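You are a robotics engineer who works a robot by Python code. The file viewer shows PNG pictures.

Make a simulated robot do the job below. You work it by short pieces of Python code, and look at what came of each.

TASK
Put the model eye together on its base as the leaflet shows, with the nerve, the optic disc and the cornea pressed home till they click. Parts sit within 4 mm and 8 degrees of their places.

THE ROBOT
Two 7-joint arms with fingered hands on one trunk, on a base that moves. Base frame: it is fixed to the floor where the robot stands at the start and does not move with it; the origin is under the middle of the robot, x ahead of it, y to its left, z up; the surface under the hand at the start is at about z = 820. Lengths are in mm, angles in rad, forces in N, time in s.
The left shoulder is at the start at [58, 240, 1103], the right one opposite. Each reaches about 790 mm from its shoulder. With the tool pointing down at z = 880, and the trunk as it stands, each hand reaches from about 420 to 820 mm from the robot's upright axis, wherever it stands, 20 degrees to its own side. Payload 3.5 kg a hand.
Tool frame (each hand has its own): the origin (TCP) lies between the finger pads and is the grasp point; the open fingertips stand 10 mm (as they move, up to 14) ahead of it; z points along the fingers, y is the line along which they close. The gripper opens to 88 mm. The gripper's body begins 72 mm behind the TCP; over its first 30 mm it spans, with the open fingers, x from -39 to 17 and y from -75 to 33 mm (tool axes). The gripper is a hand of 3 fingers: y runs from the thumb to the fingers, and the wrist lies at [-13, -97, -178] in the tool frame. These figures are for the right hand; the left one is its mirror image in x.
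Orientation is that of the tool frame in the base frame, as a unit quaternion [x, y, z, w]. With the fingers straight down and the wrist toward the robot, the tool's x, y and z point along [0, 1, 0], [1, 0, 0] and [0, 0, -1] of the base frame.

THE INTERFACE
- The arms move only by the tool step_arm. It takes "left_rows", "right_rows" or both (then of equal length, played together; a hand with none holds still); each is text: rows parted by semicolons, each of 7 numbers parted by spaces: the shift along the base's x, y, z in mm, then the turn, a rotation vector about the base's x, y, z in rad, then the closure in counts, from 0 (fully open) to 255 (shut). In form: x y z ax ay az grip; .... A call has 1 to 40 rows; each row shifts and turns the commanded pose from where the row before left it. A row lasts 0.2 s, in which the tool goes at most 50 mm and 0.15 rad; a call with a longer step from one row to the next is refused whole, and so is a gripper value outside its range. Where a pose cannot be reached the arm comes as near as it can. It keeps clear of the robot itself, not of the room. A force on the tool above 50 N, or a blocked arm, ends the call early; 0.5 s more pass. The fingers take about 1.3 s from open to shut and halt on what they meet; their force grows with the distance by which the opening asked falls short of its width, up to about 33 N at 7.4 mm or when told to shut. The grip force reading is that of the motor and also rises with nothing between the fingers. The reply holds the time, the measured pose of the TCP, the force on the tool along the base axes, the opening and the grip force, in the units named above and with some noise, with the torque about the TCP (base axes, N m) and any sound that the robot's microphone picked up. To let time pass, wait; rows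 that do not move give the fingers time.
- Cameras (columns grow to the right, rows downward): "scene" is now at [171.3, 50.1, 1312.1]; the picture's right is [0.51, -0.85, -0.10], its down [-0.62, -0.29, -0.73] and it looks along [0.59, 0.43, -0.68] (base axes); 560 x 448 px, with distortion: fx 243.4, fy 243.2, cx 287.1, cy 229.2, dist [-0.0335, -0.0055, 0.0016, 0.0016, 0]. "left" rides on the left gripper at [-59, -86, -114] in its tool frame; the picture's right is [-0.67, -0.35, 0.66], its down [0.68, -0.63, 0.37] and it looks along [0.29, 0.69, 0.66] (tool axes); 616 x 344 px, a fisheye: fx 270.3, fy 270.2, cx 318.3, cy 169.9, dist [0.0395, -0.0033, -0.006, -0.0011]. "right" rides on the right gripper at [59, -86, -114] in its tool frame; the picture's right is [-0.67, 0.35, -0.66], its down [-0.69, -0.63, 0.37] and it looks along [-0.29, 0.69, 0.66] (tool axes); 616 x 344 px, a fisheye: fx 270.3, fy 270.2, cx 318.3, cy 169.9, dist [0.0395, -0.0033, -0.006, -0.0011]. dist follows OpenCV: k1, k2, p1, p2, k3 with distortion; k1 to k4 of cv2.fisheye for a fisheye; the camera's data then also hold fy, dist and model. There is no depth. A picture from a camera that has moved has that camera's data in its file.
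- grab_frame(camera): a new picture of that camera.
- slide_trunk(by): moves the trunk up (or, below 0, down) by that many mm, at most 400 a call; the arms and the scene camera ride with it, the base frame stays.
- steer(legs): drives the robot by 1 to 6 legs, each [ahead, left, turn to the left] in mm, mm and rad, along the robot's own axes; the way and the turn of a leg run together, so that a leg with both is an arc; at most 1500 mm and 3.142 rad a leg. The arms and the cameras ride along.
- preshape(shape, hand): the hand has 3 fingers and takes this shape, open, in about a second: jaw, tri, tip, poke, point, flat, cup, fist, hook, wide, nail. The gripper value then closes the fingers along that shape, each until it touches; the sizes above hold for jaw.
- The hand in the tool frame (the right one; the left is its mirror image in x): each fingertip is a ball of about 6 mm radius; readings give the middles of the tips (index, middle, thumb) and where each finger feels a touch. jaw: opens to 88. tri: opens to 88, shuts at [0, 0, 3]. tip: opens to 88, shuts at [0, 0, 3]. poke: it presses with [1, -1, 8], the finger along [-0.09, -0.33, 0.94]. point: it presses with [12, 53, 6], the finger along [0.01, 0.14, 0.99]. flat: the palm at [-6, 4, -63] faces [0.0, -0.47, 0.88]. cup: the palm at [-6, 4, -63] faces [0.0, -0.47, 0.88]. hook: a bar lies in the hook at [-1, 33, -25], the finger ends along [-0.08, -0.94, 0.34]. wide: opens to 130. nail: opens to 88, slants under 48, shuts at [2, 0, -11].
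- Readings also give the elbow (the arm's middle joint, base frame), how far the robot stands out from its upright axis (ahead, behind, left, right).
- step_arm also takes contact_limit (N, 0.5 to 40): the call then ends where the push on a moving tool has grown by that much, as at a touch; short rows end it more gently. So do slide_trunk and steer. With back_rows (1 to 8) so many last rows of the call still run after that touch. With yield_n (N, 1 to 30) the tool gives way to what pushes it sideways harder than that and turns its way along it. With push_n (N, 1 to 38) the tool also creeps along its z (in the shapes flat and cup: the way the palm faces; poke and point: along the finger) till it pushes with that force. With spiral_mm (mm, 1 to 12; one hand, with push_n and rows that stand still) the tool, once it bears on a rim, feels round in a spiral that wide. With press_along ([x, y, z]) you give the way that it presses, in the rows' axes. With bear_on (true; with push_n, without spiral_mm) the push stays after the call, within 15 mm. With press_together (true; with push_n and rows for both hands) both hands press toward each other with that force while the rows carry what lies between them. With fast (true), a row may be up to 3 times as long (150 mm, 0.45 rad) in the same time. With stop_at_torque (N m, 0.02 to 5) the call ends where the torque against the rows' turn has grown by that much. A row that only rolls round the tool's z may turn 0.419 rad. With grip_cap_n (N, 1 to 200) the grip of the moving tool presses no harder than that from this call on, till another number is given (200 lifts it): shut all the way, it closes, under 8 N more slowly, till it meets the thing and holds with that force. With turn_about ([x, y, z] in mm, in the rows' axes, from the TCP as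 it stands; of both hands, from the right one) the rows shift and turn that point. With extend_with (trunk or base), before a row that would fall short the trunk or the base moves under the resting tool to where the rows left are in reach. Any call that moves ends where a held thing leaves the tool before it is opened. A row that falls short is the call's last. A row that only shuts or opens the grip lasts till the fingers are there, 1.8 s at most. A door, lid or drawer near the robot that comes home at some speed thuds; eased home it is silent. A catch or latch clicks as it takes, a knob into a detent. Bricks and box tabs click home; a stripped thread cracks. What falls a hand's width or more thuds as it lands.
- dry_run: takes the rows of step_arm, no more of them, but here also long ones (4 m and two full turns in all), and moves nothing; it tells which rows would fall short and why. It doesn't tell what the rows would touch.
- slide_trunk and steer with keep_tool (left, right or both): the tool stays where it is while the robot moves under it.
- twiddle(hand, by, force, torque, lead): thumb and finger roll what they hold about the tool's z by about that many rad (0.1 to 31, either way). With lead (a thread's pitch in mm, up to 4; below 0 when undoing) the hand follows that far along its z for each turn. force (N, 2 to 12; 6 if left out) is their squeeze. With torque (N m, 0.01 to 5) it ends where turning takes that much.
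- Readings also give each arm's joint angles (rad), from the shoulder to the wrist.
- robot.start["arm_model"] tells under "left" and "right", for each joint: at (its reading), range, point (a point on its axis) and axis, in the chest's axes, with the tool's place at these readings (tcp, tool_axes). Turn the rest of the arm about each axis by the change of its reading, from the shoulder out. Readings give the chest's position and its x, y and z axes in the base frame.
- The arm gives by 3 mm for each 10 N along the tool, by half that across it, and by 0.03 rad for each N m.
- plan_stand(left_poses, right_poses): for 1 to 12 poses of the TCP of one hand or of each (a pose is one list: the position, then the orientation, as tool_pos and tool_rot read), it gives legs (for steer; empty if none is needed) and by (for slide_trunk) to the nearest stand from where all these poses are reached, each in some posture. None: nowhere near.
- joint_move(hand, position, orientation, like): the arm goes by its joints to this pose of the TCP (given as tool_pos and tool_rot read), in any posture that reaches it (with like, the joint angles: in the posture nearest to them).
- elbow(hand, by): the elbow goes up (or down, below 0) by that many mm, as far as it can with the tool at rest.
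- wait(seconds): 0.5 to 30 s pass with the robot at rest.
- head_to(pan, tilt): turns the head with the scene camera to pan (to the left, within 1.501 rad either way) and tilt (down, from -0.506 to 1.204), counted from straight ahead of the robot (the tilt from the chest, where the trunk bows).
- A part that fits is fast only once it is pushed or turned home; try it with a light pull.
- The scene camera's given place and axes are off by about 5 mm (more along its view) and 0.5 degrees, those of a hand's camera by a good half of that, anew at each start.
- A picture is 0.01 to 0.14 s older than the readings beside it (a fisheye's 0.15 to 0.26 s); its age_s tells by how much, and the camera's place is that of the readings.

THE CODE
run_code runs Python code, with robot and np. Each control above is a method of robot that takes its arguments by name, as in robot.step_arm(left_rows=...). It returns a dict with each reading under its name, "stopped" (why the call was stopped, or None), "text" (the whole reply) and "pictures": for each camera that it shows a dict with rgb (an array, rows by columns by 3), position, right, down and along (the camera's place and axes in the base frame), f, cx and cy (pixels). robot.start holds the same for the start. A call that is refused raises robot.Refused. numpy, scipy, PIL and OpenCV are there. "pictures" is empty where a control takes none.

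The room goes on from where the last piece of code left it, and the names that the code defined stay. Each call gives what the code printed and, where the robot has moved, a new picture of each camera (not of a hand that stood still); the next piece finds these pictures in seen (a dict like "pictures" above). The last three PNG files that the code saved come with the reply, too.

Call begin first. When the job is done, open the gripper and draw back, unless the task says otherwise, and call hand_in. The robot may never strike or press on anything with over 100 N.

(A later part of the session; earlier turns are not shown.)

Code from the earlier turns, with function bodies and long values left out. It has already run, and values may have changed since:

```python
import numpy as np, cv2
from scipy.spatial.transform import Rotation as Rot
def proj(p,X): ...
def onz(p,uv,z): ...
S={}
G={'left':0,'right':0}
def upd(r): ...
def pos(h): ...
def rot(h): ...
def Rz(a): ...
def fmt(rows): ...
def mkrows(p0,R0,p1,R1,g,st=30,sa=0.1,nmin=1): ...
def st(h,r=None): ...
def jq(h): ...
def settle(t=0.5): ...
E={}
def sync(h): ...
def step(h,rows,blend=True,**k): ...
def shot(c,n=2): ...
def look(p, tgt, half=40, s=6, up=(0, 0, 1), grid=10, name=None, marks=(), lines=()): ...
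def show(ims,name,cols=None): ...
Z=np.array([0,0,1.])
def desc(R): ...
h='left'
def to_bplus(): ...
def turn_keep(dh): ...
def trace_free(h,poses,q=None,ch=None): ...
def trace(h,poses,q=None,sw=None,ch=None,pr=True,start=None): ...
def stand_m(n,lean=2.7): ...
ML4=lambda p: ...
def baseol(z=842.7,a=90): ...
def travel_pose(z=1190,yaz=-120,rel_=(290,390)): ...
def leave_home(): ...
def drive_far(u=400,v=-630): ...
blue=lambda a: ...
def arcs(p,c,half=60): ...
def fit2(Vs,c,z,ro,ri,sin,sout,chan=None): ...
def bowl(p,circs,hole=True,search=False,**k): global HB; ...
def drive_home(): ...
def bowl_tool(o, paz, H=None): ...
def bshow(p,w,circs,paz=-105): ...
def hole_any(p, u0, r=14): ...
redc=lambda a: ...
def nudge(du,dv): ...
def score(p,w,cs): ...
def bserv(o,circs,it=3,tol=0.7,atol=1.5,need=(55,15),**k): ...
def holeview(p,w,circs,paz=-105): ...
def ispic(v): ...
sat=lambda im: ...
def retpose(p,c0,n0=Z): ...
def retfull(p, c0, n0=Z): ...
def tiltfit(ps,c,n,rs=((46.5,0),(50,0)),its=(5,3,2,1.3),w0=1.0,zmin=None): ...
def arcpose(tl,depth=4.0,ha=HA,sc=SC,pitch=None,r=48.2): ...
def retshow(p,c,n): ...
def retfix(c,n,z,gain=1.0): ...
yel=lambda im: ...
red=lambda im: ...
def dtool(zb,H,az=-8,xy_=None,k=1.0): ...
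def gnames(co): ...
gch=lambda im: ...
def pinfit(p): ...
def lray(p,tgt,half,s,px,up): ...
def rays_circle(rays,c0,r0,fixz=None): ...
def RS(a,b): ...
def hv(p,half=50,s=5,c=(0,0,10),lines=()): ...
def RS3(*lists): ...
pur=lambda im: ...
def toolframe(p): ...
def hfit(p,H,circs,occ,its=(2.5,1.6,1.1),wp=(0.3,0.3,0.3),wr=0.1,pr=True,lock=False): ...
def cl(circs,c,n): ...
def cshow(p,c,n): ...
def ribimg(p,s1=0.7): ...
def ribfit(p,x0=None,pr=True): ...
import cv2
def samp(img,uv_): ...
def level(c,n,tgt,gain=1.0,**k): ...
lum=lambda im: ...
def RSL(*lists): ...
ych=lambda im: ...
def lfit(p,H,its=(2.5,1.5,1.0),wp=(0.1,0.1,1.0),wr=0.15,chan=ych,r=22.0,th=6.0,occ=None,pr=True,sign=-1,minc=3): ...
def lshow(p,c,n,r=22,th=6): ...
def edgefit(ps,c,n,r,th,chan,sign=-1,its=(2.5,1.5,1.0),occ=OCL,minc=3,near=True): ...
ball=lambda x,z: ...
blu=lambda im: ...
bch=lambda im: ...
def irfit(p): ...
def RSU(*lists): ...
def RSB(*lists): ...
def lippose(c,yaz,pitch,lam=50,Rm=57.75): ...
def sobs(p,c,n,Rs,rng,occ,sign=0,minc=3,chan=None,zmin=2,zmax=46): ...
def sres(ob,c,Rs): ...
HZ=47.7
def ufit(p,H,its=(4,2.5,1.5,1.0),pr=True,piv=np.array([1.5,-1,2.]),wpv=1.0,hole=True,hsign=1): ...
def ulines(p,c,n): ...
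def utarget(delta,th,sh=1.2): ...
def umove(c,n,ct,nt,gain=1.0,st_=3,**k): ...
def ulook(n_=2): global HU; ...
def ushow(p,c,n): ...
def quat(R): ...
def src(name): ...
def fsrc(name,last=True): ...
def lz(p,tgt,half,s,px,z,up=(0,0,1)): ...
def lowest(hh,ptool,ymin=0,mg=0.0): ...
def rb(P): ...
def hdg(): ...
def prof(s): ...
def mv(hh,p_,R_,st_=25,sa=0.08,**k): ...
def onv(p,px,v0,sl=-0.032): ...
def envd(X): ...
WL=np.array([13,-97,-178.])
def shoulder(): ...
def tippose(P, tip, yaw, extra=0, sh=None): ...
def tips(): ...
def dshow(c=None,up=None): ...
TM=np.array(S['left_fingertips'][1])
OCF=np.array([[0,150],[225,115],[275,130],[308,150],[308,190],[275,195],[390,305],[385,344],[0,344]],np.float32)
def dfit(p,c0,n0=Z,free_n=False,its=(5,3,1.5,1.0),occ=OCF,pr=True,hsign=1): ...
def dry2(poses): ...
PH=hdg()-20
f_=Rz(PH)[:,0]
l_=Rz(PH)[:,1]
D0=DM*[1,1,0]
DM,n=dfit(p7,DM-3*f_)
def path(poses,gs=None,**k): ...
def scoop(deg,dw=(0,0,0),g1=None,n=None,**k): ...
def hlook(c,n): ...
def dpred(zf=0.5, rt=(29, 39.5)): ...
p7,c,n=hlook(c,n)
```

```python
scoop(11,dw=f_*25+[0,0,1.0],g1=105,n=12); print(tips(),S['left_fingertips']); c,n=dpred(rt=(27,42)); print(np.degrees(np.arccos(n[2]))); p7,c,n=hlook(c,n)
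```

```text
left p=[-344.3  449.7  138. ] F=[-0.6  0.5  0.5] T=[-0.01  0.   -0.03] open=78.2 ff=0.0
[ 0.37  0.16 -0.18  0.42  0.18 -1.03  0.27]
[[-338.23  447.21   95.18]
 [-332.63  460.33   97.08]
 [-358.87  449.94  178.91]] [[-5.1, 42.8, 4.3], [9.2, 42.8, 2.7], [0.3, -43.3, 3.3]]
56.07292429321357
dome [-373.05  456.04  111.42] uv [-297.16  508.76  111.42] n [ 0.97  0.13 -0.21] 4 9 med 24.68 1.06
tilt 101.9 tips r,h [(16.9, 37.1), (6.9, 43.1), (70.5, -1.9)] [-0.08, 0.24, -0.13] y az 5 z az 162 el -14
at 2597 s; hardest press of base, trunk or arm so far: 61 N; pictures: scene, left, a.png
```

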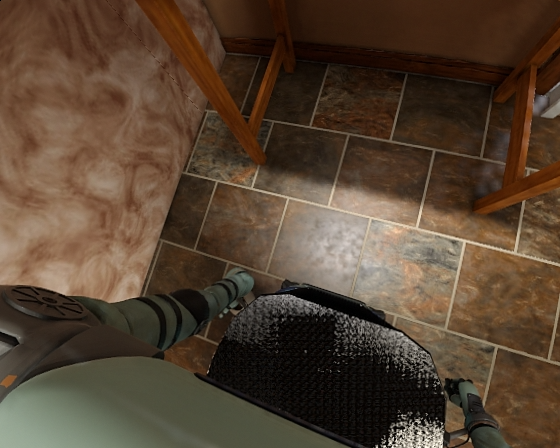

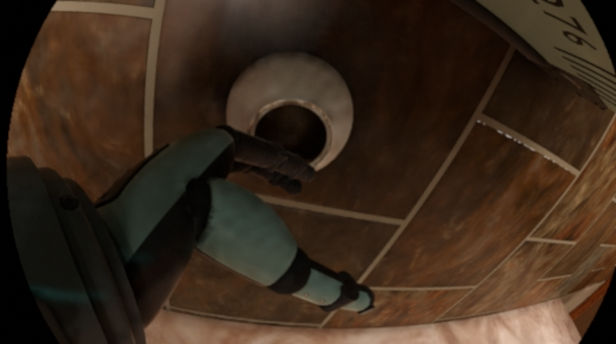

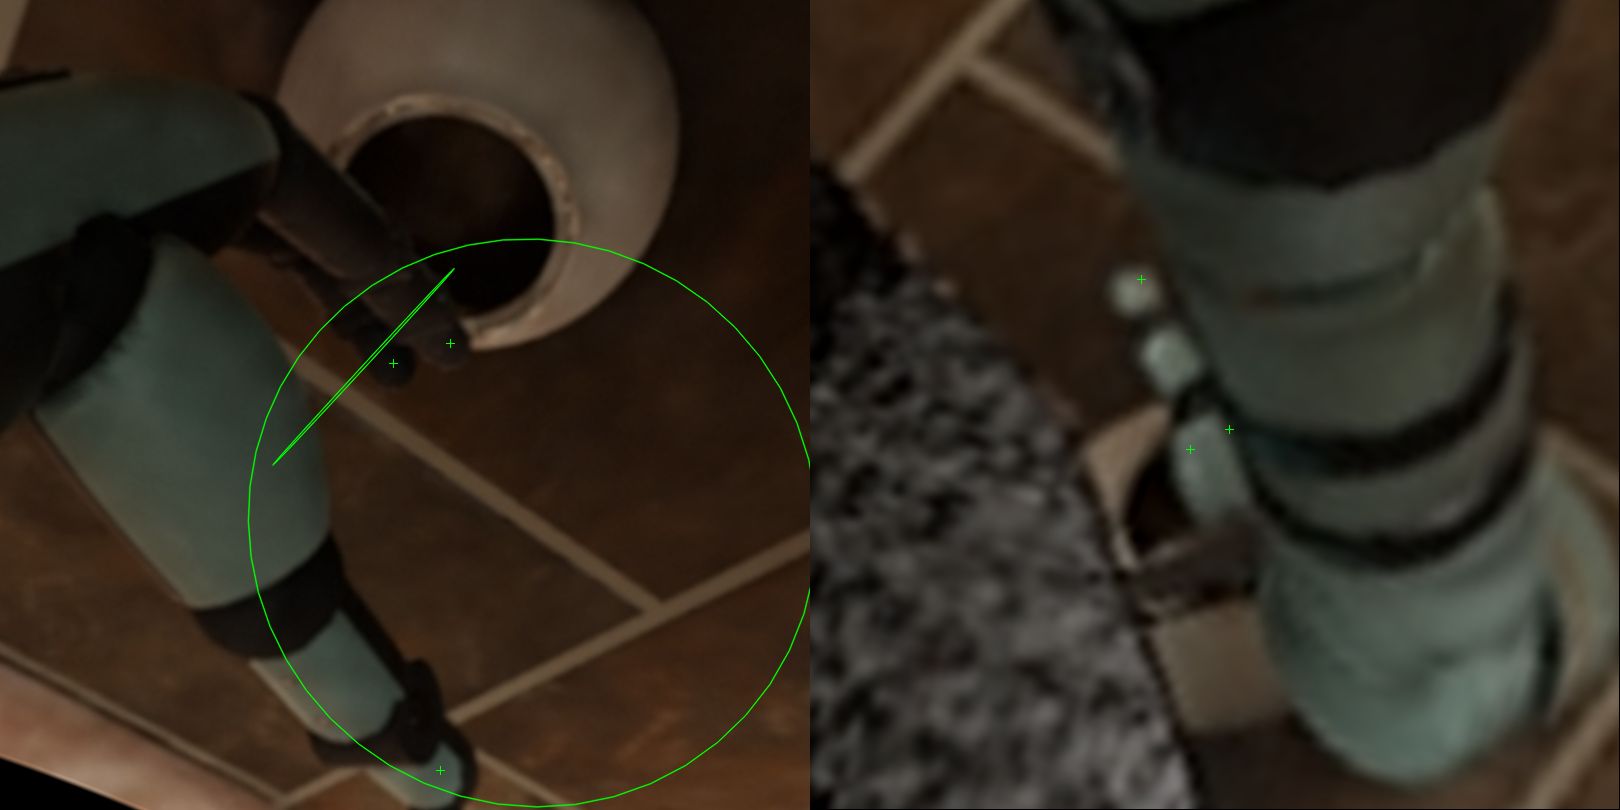

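```python
step(h,[[0]*6+[60]]); TM=np.array(S['left_fingertips'][1]); print(S['left_fingertips'])
c0=onz(p7,(292,127),49)*[1,1,0]+Z; print(c0)
PH=hdg()-20; mv(h,*tippose(c0+10*l_+78*Z,TM,PH),st_=10)
p7=shot('left',3); DM,n=dfit(p7,c0); d_=Rz(hdg()).T@(DM-rb([0,0,0])); print(d_)
upd(robot.steer(legs=[[float(d_[0]-185),float(d_[1]-296),0]])); sync(h)
PH=hdg()-20; f_=Rz(PH)[:,0]; l_=Rz(PH)[:,1]
mv(h,*tippose(DM*[1,1,0]+10*l_+72*Z,TM,PH),st_=10)
p7=shot('left',3); DM,n=dfit(p7,DM); print(Rz(hdg()).T@(DM-rb([0,0,0]))); p7,s7=dshow(up=f_)
```

```text
[[-4.5, 51.9, 1.5], [8.9, 55.6, 0.3], [-1.3, -55.4, -0.9]]
[-324.19  440.93    1.  ]
left p=[-361.4  446.5  120.7] F=[1.  0.1 0.5] T=[ 0.   -0.01 -0.02] open=93.7 ff=0.1
[ 0.04  0.27 -0.29  0.83  0.12 -0.58  0.21]
dome [-324.21  446.25  -16.01] uv [-250.45  491.45  -16.01] n [0. 0. 1.] 12 12 med 0.34 0.34
[ 74.91 341.57 -16.01]
left p=[-366.1  453.4  106.3] F=[-0.1 -0.5  0.3] T=[ 0.   -0.02 -0.01] open=93.7 ff=0.0
[ 0.17  0.23 -0.27  0.85  0.1  -0.56  0.22]
dome [-324.82  448.22  -20.77] uv [-250.75  493.5   -20.77] n [0. 0. 1.] 13 15 med 0.46 0.37
[179.96 298.84 -20.77]
at 2606 s; hardest press of base, trunk or arm so far: 61 N; pictures: scene, right, left, a.png
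```

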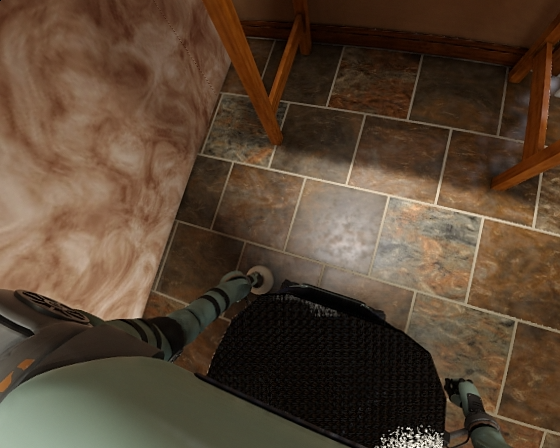

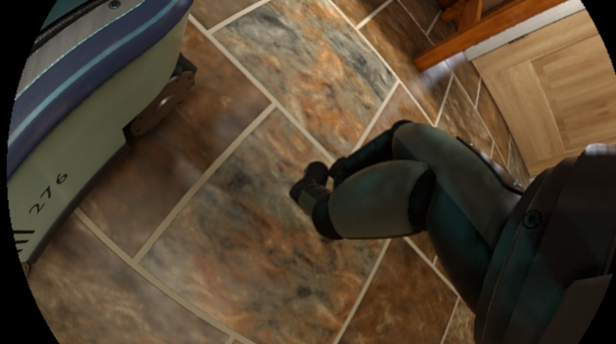

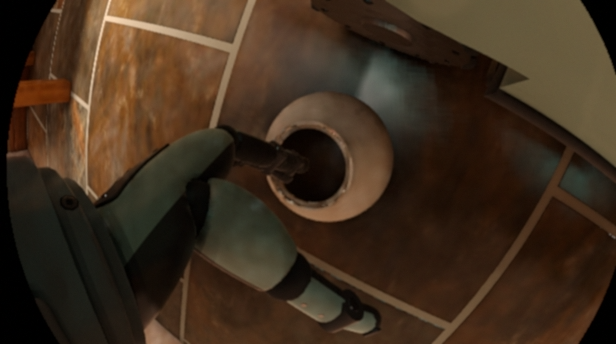

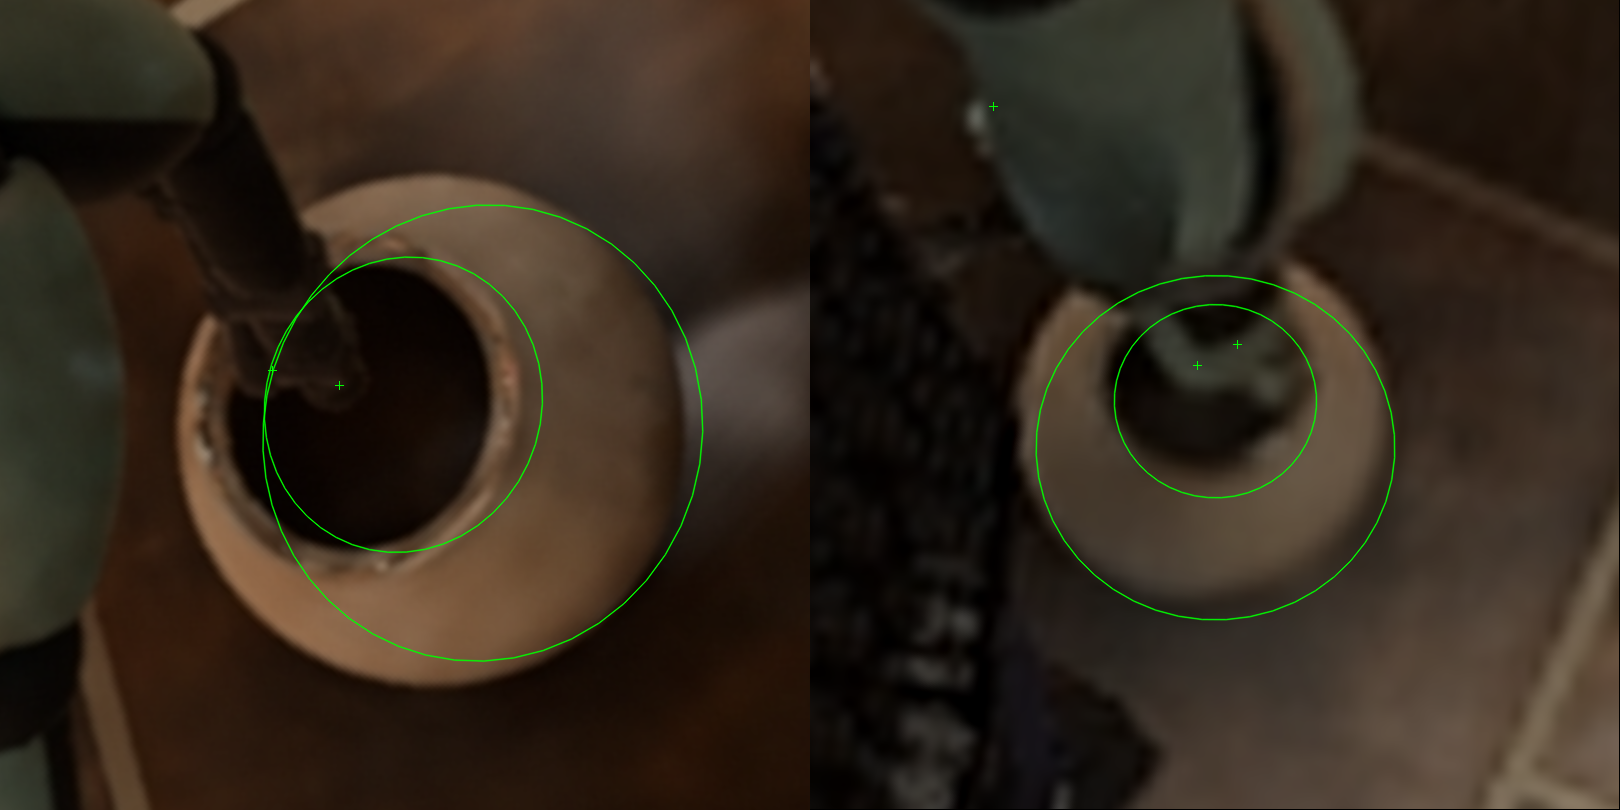

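```python
DM,n=dfit(p7,onz(p7,(313,165),49)*[1,1,0]+Z); print(Rz(hdg()).T@(DM-rb([0,0,0])))
step(h,[[0]*6+[20]]); step(h,[[0]*6+[60]]); TM=np.array(S['left_fingertips'][1]); print(S['left_fingertips'])
d_=Rz(hdg()).T@(DM-rb([0,0,0]))
if abs(d_[1]-296)>6: upd(robot.steer(legs=[[float(d_[0]-185),float(d_[1]-296),0]])); sync(h)
PH=hdg()-15; f_=Rz(PH)[:,0]; l_=Rz(PH)[:,1]
mv(h,*tippose(DM*[1,1,0]+10*l_-5*f_+72*Z,TM,PH),st_=10)
p7=shot('left',3); DM,n=dfit(p7,DM); print(Rz(hdg()).T@(DM-rb([0,0,0]))); D0=DM*[1,1,0]
mv(h,*tippose(D0-5*f_+12*l_+40.3*Z,TM,PH),st_=5,contact_limit=4)
mv(h,*tippose(D0-12*f_+19*l_+40.0*Z,TM,PH),st_=5,contact_limit=4)
mv(h,*tippose(D0-28*f_+21*l_+40.0*Z,TM,PH),st_=5,contact_limit=4); settle()
p7,c,n=hlook(DM,Z); print((tips()-c)@Rz(PH))
```

```text
dome [-326.96  451.02    1.11] uv [-252.42  496.59    1.11] n [0. 0. 1.] 52 61 med 0.10 0.09
[178.16 301.87   1.11]
[[-5.4, 51.0, 0.9], [8.8, 56.3, -0.4], [0.2, -55.6, -2.0]]
left p=[-373.7  455.3  108.8] F=[ 0.1  0.6 -0.2] T=[0.   0.01 0.03] open=96.8 ff=0.1
[ 0.15  0.23 -0.24  0.85  0.12 -0.58  0.26]
dome [-326.93  451.37    0.81] uv [-252.34  496.93    0.81] n [0. 0. 1.] 59 54 med 0.10 0.10
[178.22 302.21   0.81]
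left p=[-374.   457.7   76.6] F=[ 0.3 -1.1  0.3] T=[ 0.03  0.   -0.03] open=96.8 ff=0.1
[ 0.41  0.17 -0.26  0.3  -0.01 -0.24  0.26]
left p=[-378.9  465.    76.4] F=[0.6 0.6 0. ] T=[ 0.01 -0.02  0.  ] open=96.8 ff=0.0
[ 0.46  0.17 -0.24  0.19  0.01 -0.18  0.21]
left p=[-382.6  466.2   77.5] F=[0.3 0.3 0. ] T=[-0.01  0.03 -0.04] open=96.8 ff=0.1
[ 0.44  0.17 -0.29  0.21 -0.02 -0.2   0.29]
dome [-326.43  451.38    1.12] uv [-251.83  496.87    1.12] n [0. 0. 1.] 56 50 med 0.10 0.09
tilt 0.1 tips r,h [(20.5, 39.1), (25.7, 40.1), (97.7, 115.0)] [0.44, -0.04, 0.13] y az -2 z az 164 el -47
[[-19.66   5.94  39.06]
 [-16.15  20.04  40.07]
 [-97.68   1.97 115.06]]
at 2620 s; hardest press of base, trunk or arm so far: 61 N; pictures: scene, left, a.png
```

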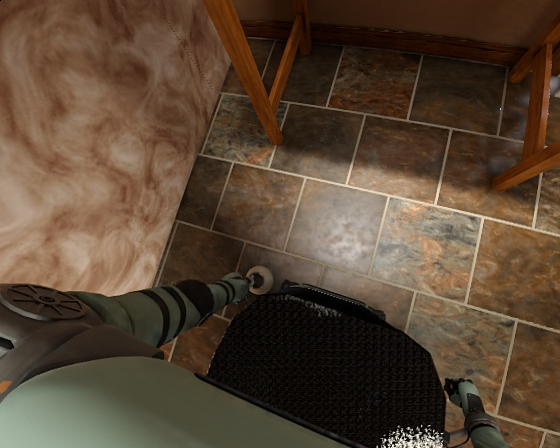

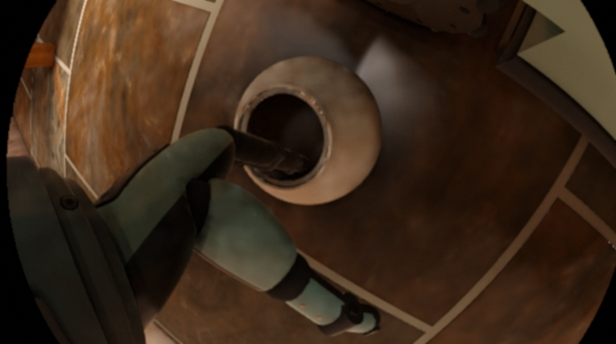

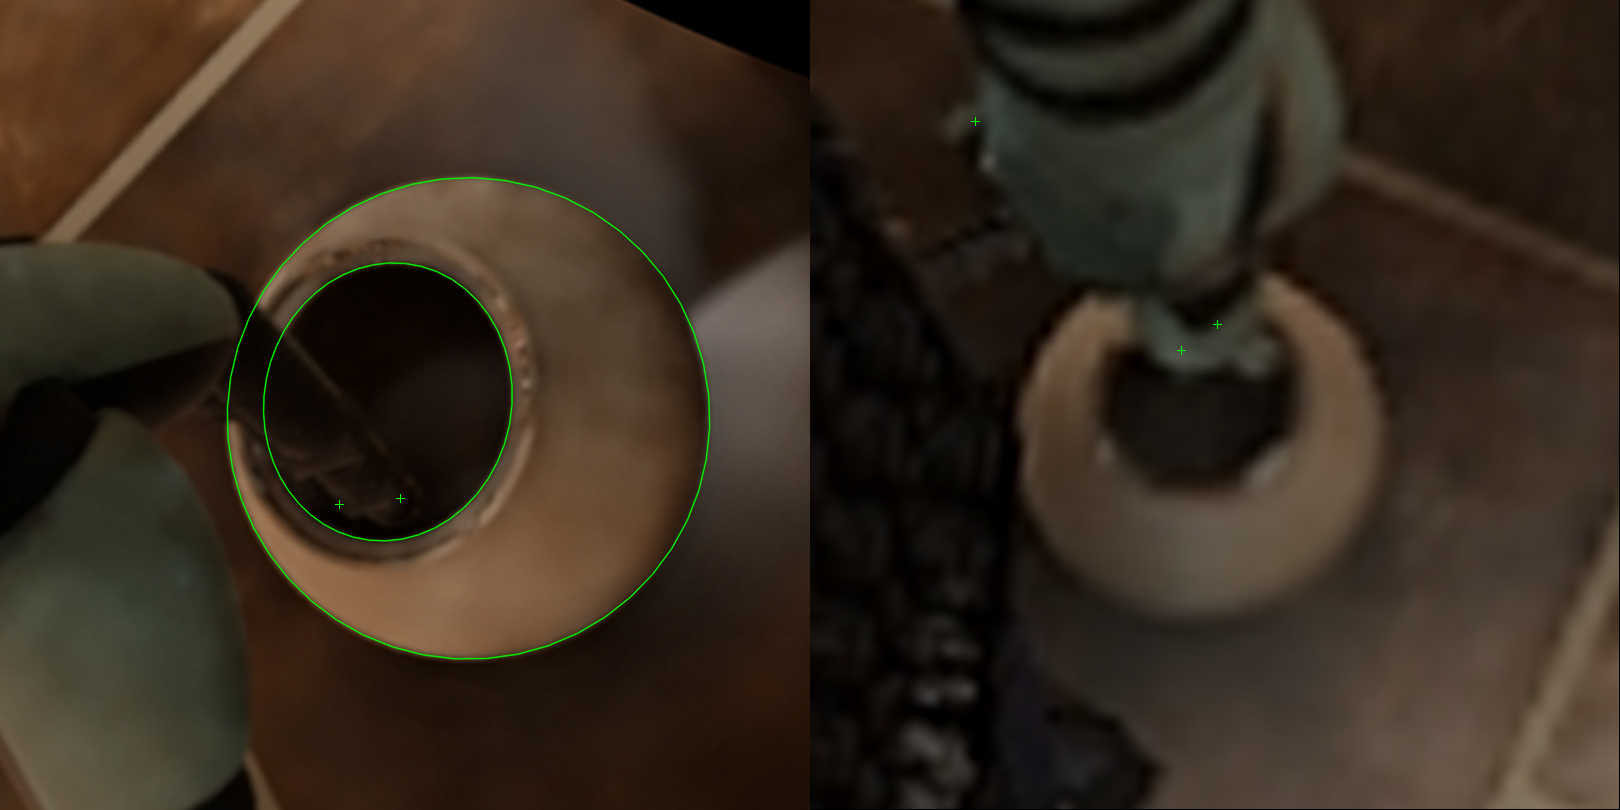

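```python
sync(h); dv=Rz(hdg()).T@(-14*f_+3*l_); upd(robot.steer(legs=[[float(dv[0]),float(dv[1]),0]])); sync(h); settle()
p7,c,n=hlook(DM-3*f_,Z); print((tips()-c)@Rz(PH), jq(h), np.linalg.norm(pos(h)+rot(h)@WL-shoulder()))
```

```text
dome [-353.93  451.85   32.94] uv [-278.93  501.63   32.94] n [ 0.2  -0.07  0.98] 21 32 med 0.30 0.36
tilt 12.0 tips r,h [(15.4, 5.8), (26.9, 6.3), (100.9, 63.8)] [0.03, 0.02, -0.18] y az -2 z az 164 el -47
[[ -7.16  12.56   7.87]
 [ -3.59  26.12   8.23]
 [-85.16   8.35  83.25]] [ 0.44  0.17 -0.29  0.21 -0.02 -0.2   0.29] 591.3236185280612
at 2622 s; hardest press of base, trunk or arm so far: 61 N; pictures: scene, right, left, a.png
```

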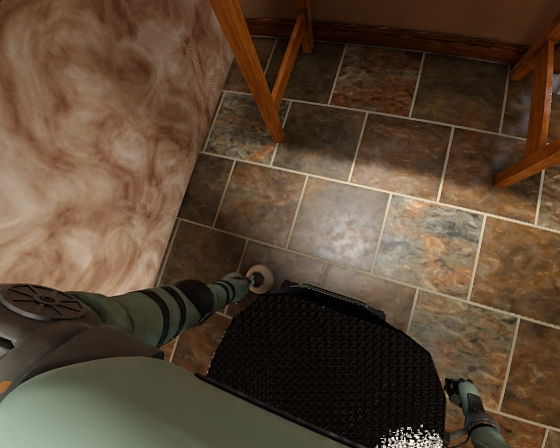

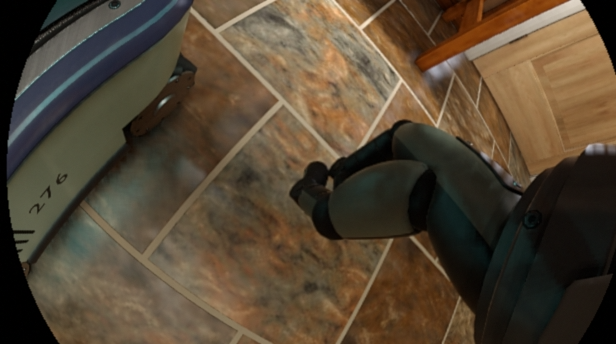

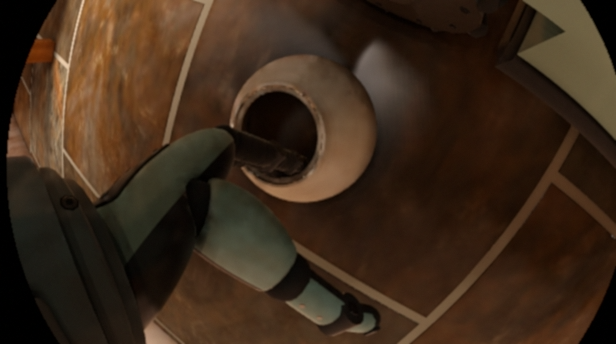

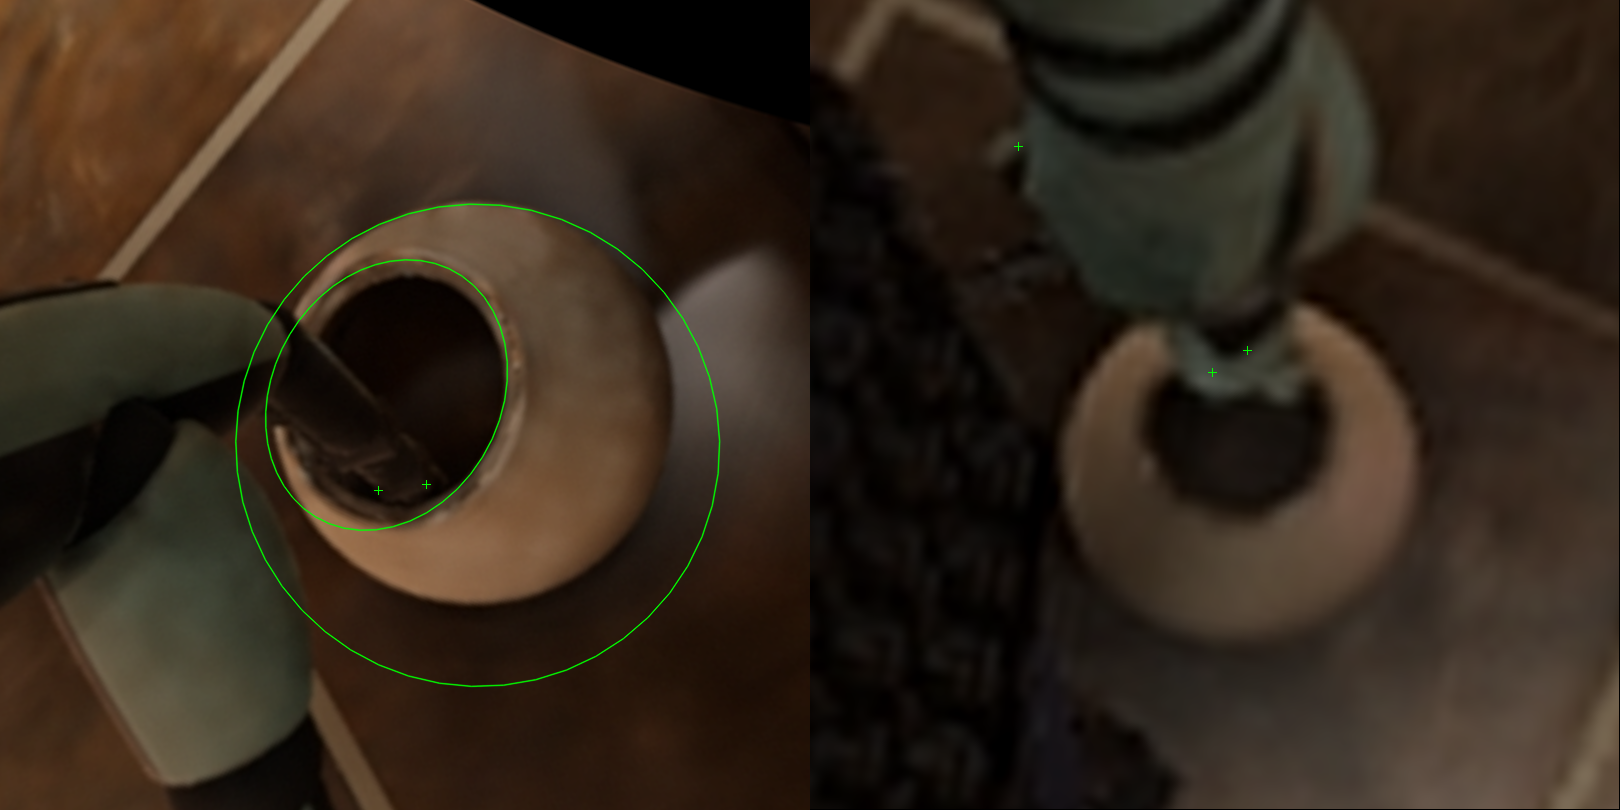

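```python
_ang=np.linspace(0,2*np.pi,48,endpoint=False)
def dscore(p,gray,mask,c,n,w=2.5):
    a=np.cross(n,[1,0.1,0]); a/=np.linalg.norm(a); b=np.cross(n,a); Ee=np.cos(_ang)[:,None]*a+np.sin(_ang)[:,None]*b
    v=p['position']-c; D_=np.linalg.norm(v); v=v/D_; a=np.cross(v,[1,0.1,0]); a/=np.linalg.norm(a); b=np.cross(v,a); Es=np.cos(_ang)[:,None]*a+np.sin(_ang)[:,None]*b
    cc=c+v*3600/D_; r=60*np.sqrt(1-3600/D_**2); ok=((cc+r*Es-c)@n)>0
    X=np.concatenate([c+HZ*n+(29.1+w)*Ee,c+HZ*n+(29.1-w)*Ee,cc+(r-w)*Es,cc+(r+w)*Es]); U=proj(p,X)
    iu=np.clip(U[:,0].round().astype(int),0,615); iv=np.clip(U[:,1].round().astype(int),0,343); g=gray[iv,iu].reshape(4,-1); m=mask[iv,iu].reshape(4,-1)
    return np.sum(np.clip(g[0]-g[1],-.4,.4)*m[0]*m[1])+np.sum(np.clip(g[2]-g[3],-.4,.4)*m[2]*m[3]*ok)
def dsearch(p,c0,n0,sp=12,sn=0.2,floor=None,occ=None,N=1500,hs=1):
    occ=OCF if occ is None else occ
    gray=np.log(cv2.GaussianBlur(p['rgb'].astype(np.float32).min(2),(0,0),1.0)+8); mask=np.ones((344,616),np.uint8); cv2.fillPoly(mask,[occ.astype(np.int32)],0)
    rs=np.random.RandomState(1); mu=np.r_[c0,n0]; sg=np.array([sp]*3+[sn]*3,float)
    for it in range(7):
        Xs=mu+rs.randn(N if it==0 else N//4,6)*sg; Xs[:,3:]/=np.linalg.norm(Xs[:,3:],axis=1)[:,None]
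        if floor is not None: Xs[:,2]=floor+60*np.sqrt(1-Xs[:,5]**2)
        if it: Xs[0]=best
        sc=np.array([dscore(p,gray,mask,x[:3],x[3:],4 if it<2 else 2.2) for x in Xs]); i=np.argsort(-sc)[:20]; best=Xs[i[0]]; mu=Xs[i].mean(0); sg=Xs[i].std(0)*1.3+np.array([.3]*3+[.004]*3)
    return best[:3],best[3:],sc[i[0]]
def hlook(c,n,floor=None,sp=10,sn=0.15,occ=None,scene=True):
    p=shot('left',2); c,n,sc=dsearch(p,c,n,sp,sn,floor,occ); c,n=dfit(p,c,n,free_n=True,its=(2.5,1.5,1.0),occ=OCF if occ is None else occ)
    print('score %.1f tilt %.1f'%(sc,np.degrees(np.arccos(n[2]))),'tips r,h',[(round(float(np.linalg.norm(np.cross(t-c,n))),1),round(float((t-c)@n),1)) for t in tips()],S['left_mean force'],desc(rot(h)))
    ims=[look(p,c+35*n,90,4.5,up=rot(h)[:,1],lines=ulines(p,c,n),marks=tips())]
    if scene: s=shot('scene',2); ims.append(look(s,c+35*n,130,3.115,marks=tips()))
    show(ims,'a.png'); return p,c,n
p7,c,n=hlook(DM-10*f_,Z,floor=1,sn=0.03); print((tips()-c)@Rz(PH))
```

```text
dome [-336.42  456.75    1.77] uv [-260.87  503.74    1.77] n [0. 0. 1.] 54 47 med 0.09 0.10
score 19.3 tilt 0.2 tips r,h [(24.4, 39.0), (27.5, 39.4), (102.0, 114.2)] [0.29, -0.25, -0.29] y az -2 z az 164 el -47
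[[ -23.76    5.15   39.04]
 [ -20.19   18.71   39.4 ]
 [-101.77    0.94  114.42]]
at 2623 s; hardest press of base, trunk or arm so far: 61 N; pictures: scene, a.png
```

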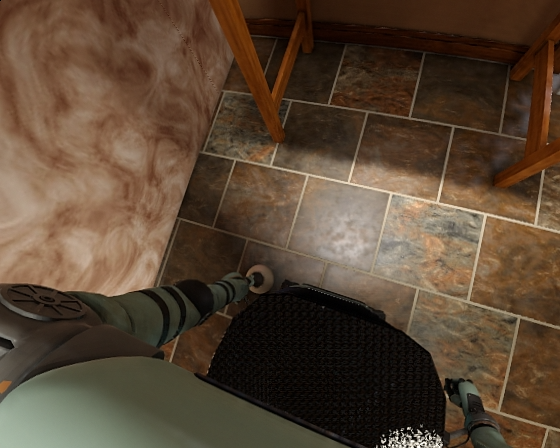

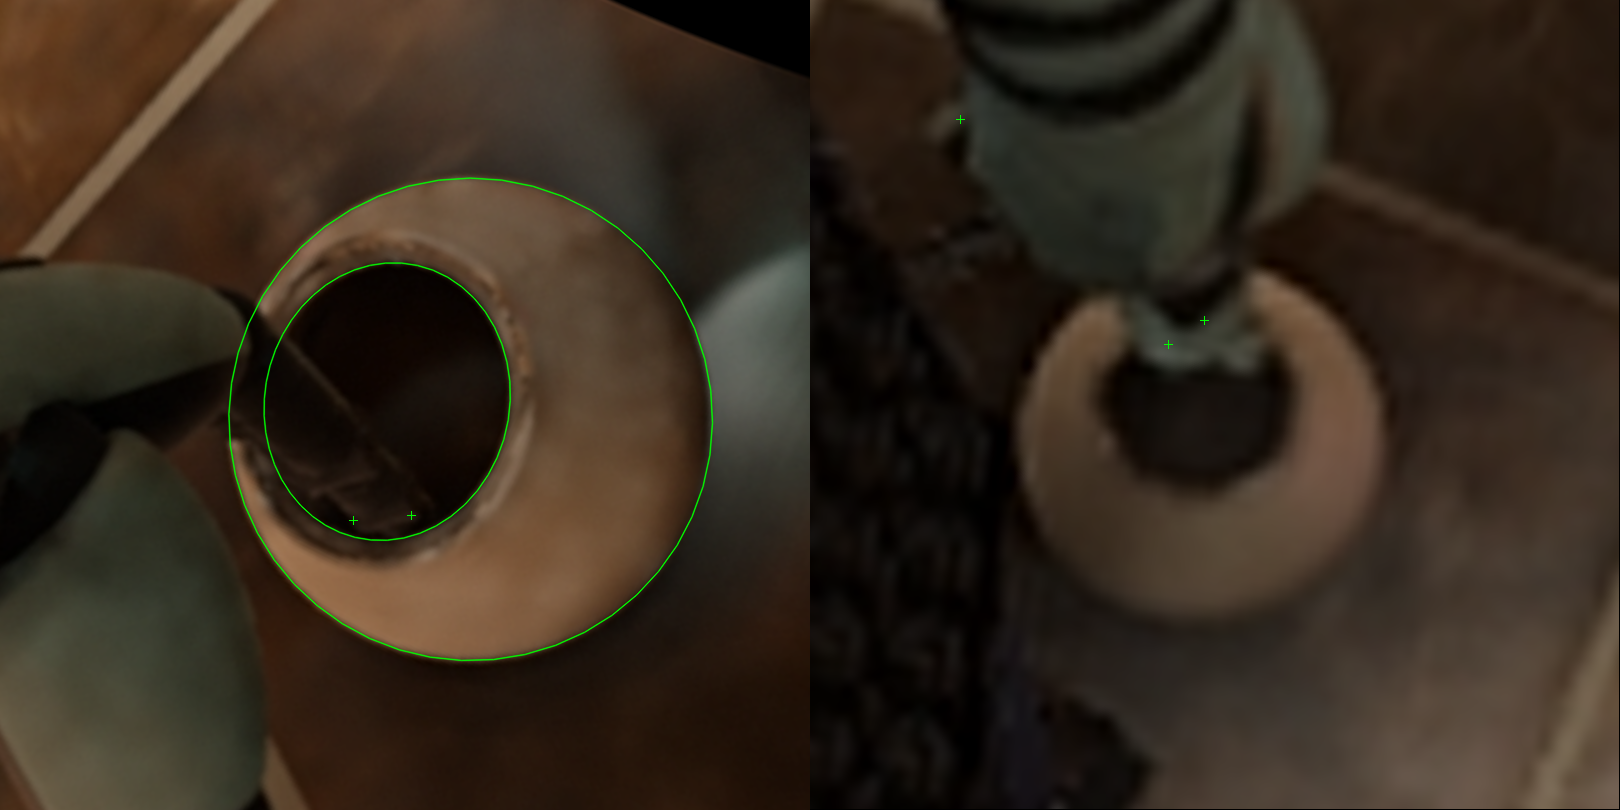

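```python
sync(h); scoop(5,dw=[0,0,1.5]-3*l_,n=3); 
scoop(31,dw=[0,0,0.5],n=17); print(tips()); c,n=dpred(rt=(27,42)); print(np.degrees(np.arccos(n[2]))); p7,c,n=hlook(c,n,floor=1)
```

```text
left p=[-416.   471.3   82.9] F=[-0.5 -0.3 -0.5] T=[-0.05  0.02 -0.04] open=97.8 ff=0.1
[ 0.39  0.2  -0.37  0.32  0.13 -0.37  0.29]
left p=[-504.2  483.8  145.6] F=[ 0.1  0.4 -0.1] T=[ 0.01 -0.02  0.02] open=97.0 ff=0.1
[ 0.37  0.18 -0.26  0.36  0.3  -1.03  0.3 ]
[[-494.98  482.06   93.38]
 [-489.9   495.43   91.68]
 [-514.12  480.39  200.24]]
46.522394860067294
dome [-487.11  463.86   39.46] uv [-408.59  534.32   39.46] n [ 0.47 -0.34  0.81] 11 11 med 0.34 0.22
score 8.3 tilt 35.8 tips r,h [(46.5, 33.9), (53.2, 30.4), (119.7, 112.0)] [-0.22, -0.13, -0.05] y az 15 z az 166 el -11
at 2629 s; hardest press of base, trunk or arm so far: 61 N; pictures: scene, left, a.png
```

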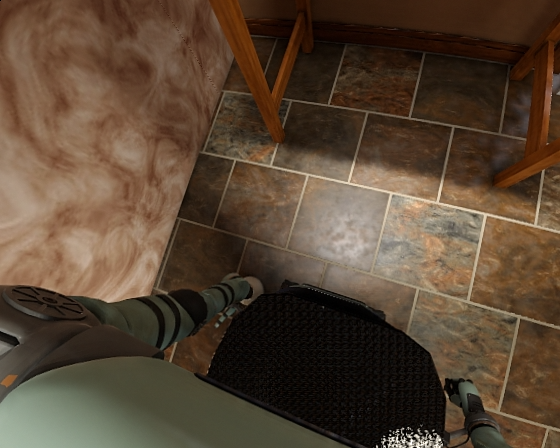

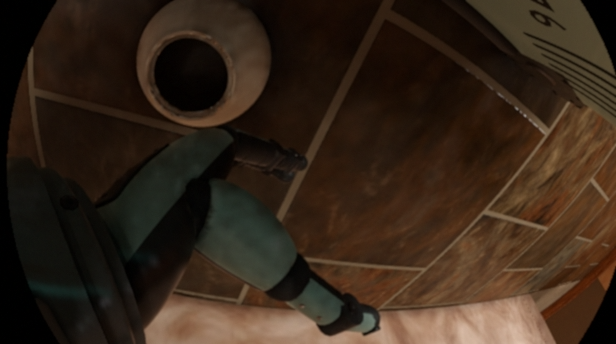

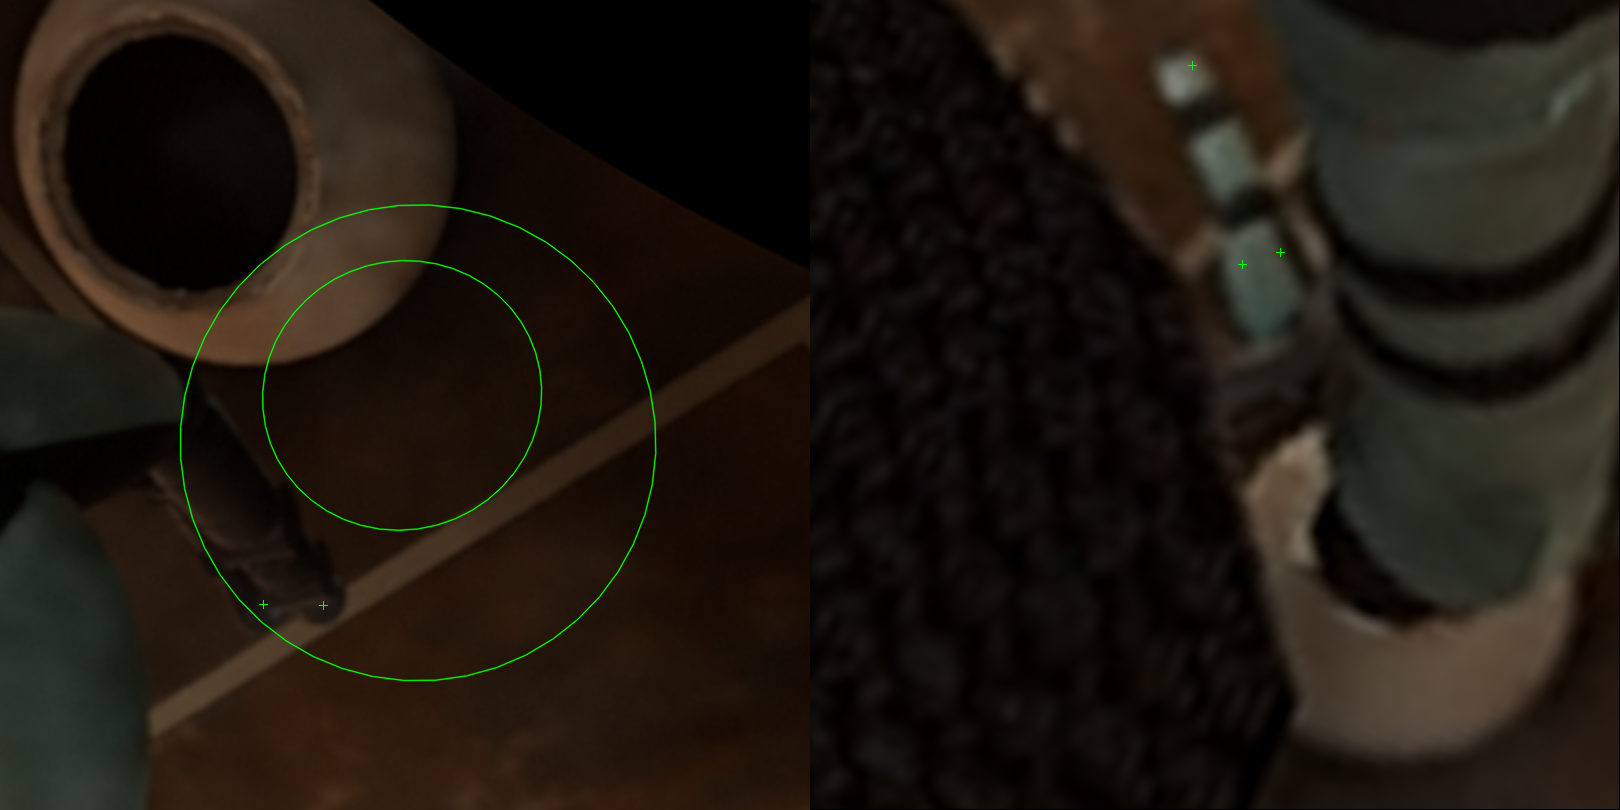

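```python
def rehook(c0,ph=-15,lat=14.5,g=60,Y=296,X=190):
    global PH,f_,l_,TM,DM
    upd(robot.preshape(shape='jaw',hand=h)); upd(robot.preshape(shape='wide',hand=h)); G[h]=0; step(h,[[0]*6+[g]]); TM=np.array(S['left_fingertips'][1]); print(S['left_fingertips'])
    PH=hdg()+ph; f_=Rz(PH)[:,0]; l_=Rz(PH)[:,1]
    d_=Rz(hdg()).T@(c0-rb([0,0,0])); mv(h,*tippose(rb([X,max(Y+20,d_[1]),85]),TM,PH),st_=15)
    upd(robot.steer(legs=[[float(d_[0]-X),float(d_[1]-Y),0]])); sync(h); PH=hdg()+ph; f_=Rz(PH)[:,0]; l_=Rz(PH)[:,1]
    mv(h,*tippose(c0*[1,1,0]+10*l_-5*f_+72*Z,TM,PH),st_=10)
    p,DM,n=hlook(c0,Z,floor=1,sn=0.02,scene=False); print(Rz(hdg()).T@(DM-rb([0,0,0])),S['left_fingertips']); return p
c0=onz(p7,(191,74),49)*[1,1,0]+Z; print(c0)
p7=rehook(c0)
```

```text
[-400.63  472.88    1.  ]
[[-5.0, 46.5, 2.0], [9.1, 51.4, 0.8], [0.3, -47.0, 1.2]]
left p=[-374.   473.8  116.5] F=[-0.2 -0.6  1. ] T=[ 0.   -0.02 -0.04] open=99.5 ff=0.2
[ 0.13  0.24 -0.2   0.92  0.13 -0.61  0.24]
left p=[-444.7  476.   105.3] F=[-0.5  0.8  0.8] T=[-0.01  0.01 -0.01] open=99.5 ff=0.0
[ 0.17  0.21 -0.21  0.84  0.1  -0.55  0.24]
dome [-400.09  476.01    1.97] uv [-320.74  532.72    1.97] n [0.   0.01 1.  ] 51 57 med 0.09 0.09
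score 22.8 tilt 0.4 tips r,h [(7.8, 69.3), (5.8, 70.1), (87.4, 139.6)] [0.3, -0.12, 0.54] y az -3 z az 164 el -50
[186.38 301.37   1.97] [[-4.9, 55.0, -1.2], [8.5, 55.3, -0.6], [0.8, -55.7, -1.8]]
at 2637 s; hardest press of base, trunk or arm so far: 61 N; pictures: scene, right, left, a.png
```

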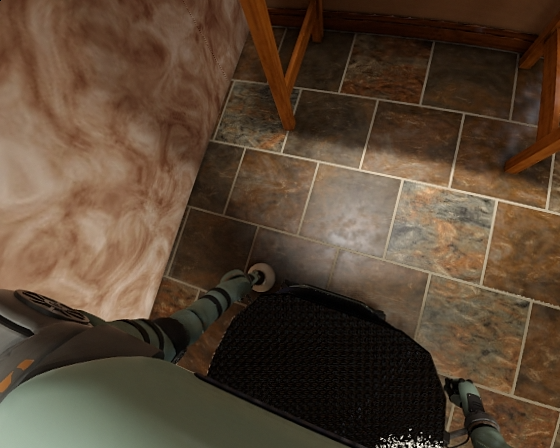

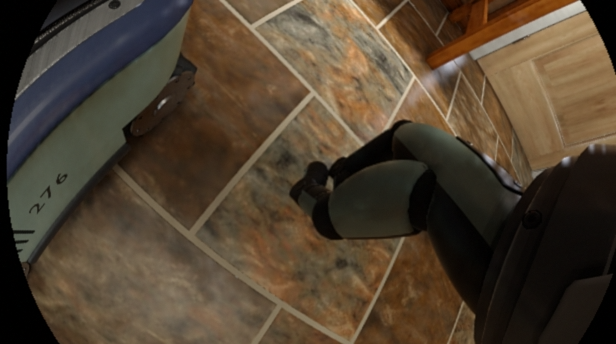

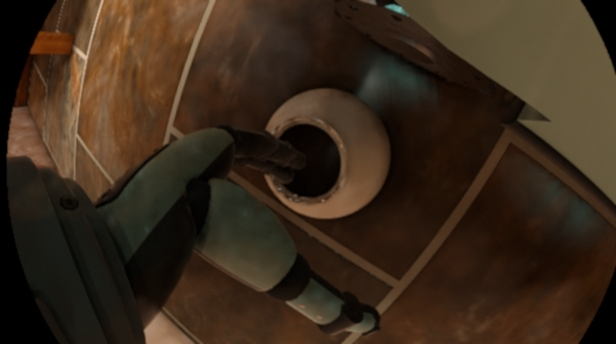

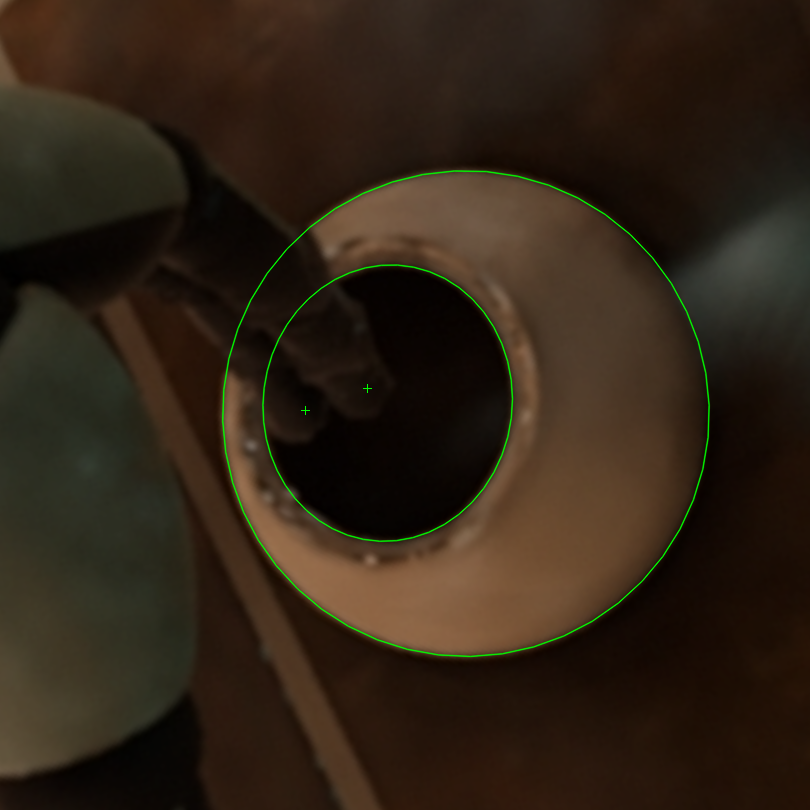

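```python
TM=np.array([8.7,55.3,-0.3]); D0=DM*[1,1,0]
upd(robot.steer(legs=[[0,8,0]])); sync(h)
mv(h,*tippose(D0-5*f_+12*l_+60*Z,TM,PH),st_=8)
mv(h,*tippose(D0-8*f_+13*l_+40.5*Z,TM,PH),st_=4,contact_limit=4)
mv(h,*tippose(D0-30*f_+16*l_+40.5*Z,TM,PH),st_=3,contact_limit=4); settle()
p7,c,n=hlook(DM-2*f_,Z,floor=1.5,sn=0.02,scene=False); print((tips()-c)@Rz(PH),(c-DM)@Rz(PH))
```

```text
left p=[-447.2  481.5   93.8] F=[ 1.4 -0.8  0.1] T=[-0.04  0.    0.02] open=99.5 ff=0.2
[ 0.22  0.19 -0.22  0.72  0.08 -0.49  0.24]
left p=[-450.7  483.6   73.9] F=[-0.5  0.3 -1.1] T=[0.03 0.01 0.03] open=99.5 ff=0.1
[ 0.43  0.15 -0.23  0.28 -0.05 -0.23  0.27]
left p=[-468.2  488.8   76.7] F=[-0.1 -0.1 -0.1] T=[0.   0.02 0.05] open=99.5 ff=0.1
[ 0.39  0.16 -0.23  0.31 -0.01 -0.27  0.24]
dome [-403.22  476.98    1.25] uv [-323.69  534.16    1.25] n [0. 0. 1.] 51 41 med 0.08 0.11
score 19.0 tilt 0.3 tips r,h [(24.7, 38.8), (28.9, 38.6), (105.8, 114.3)] [-0.41, 0.04, -0.42] y az -3 z az 165 el -47
[[ -24.69    1.41   38.79]
 [ -24.22   15.93   38.5 ]
 [-105.8    -1.01  114.31]] [-3.24  0.51 -0.71]
at 2643 s; hardest press of base, trunk or arm so far: 61 N; pictures: scene, right, left, a.png
```

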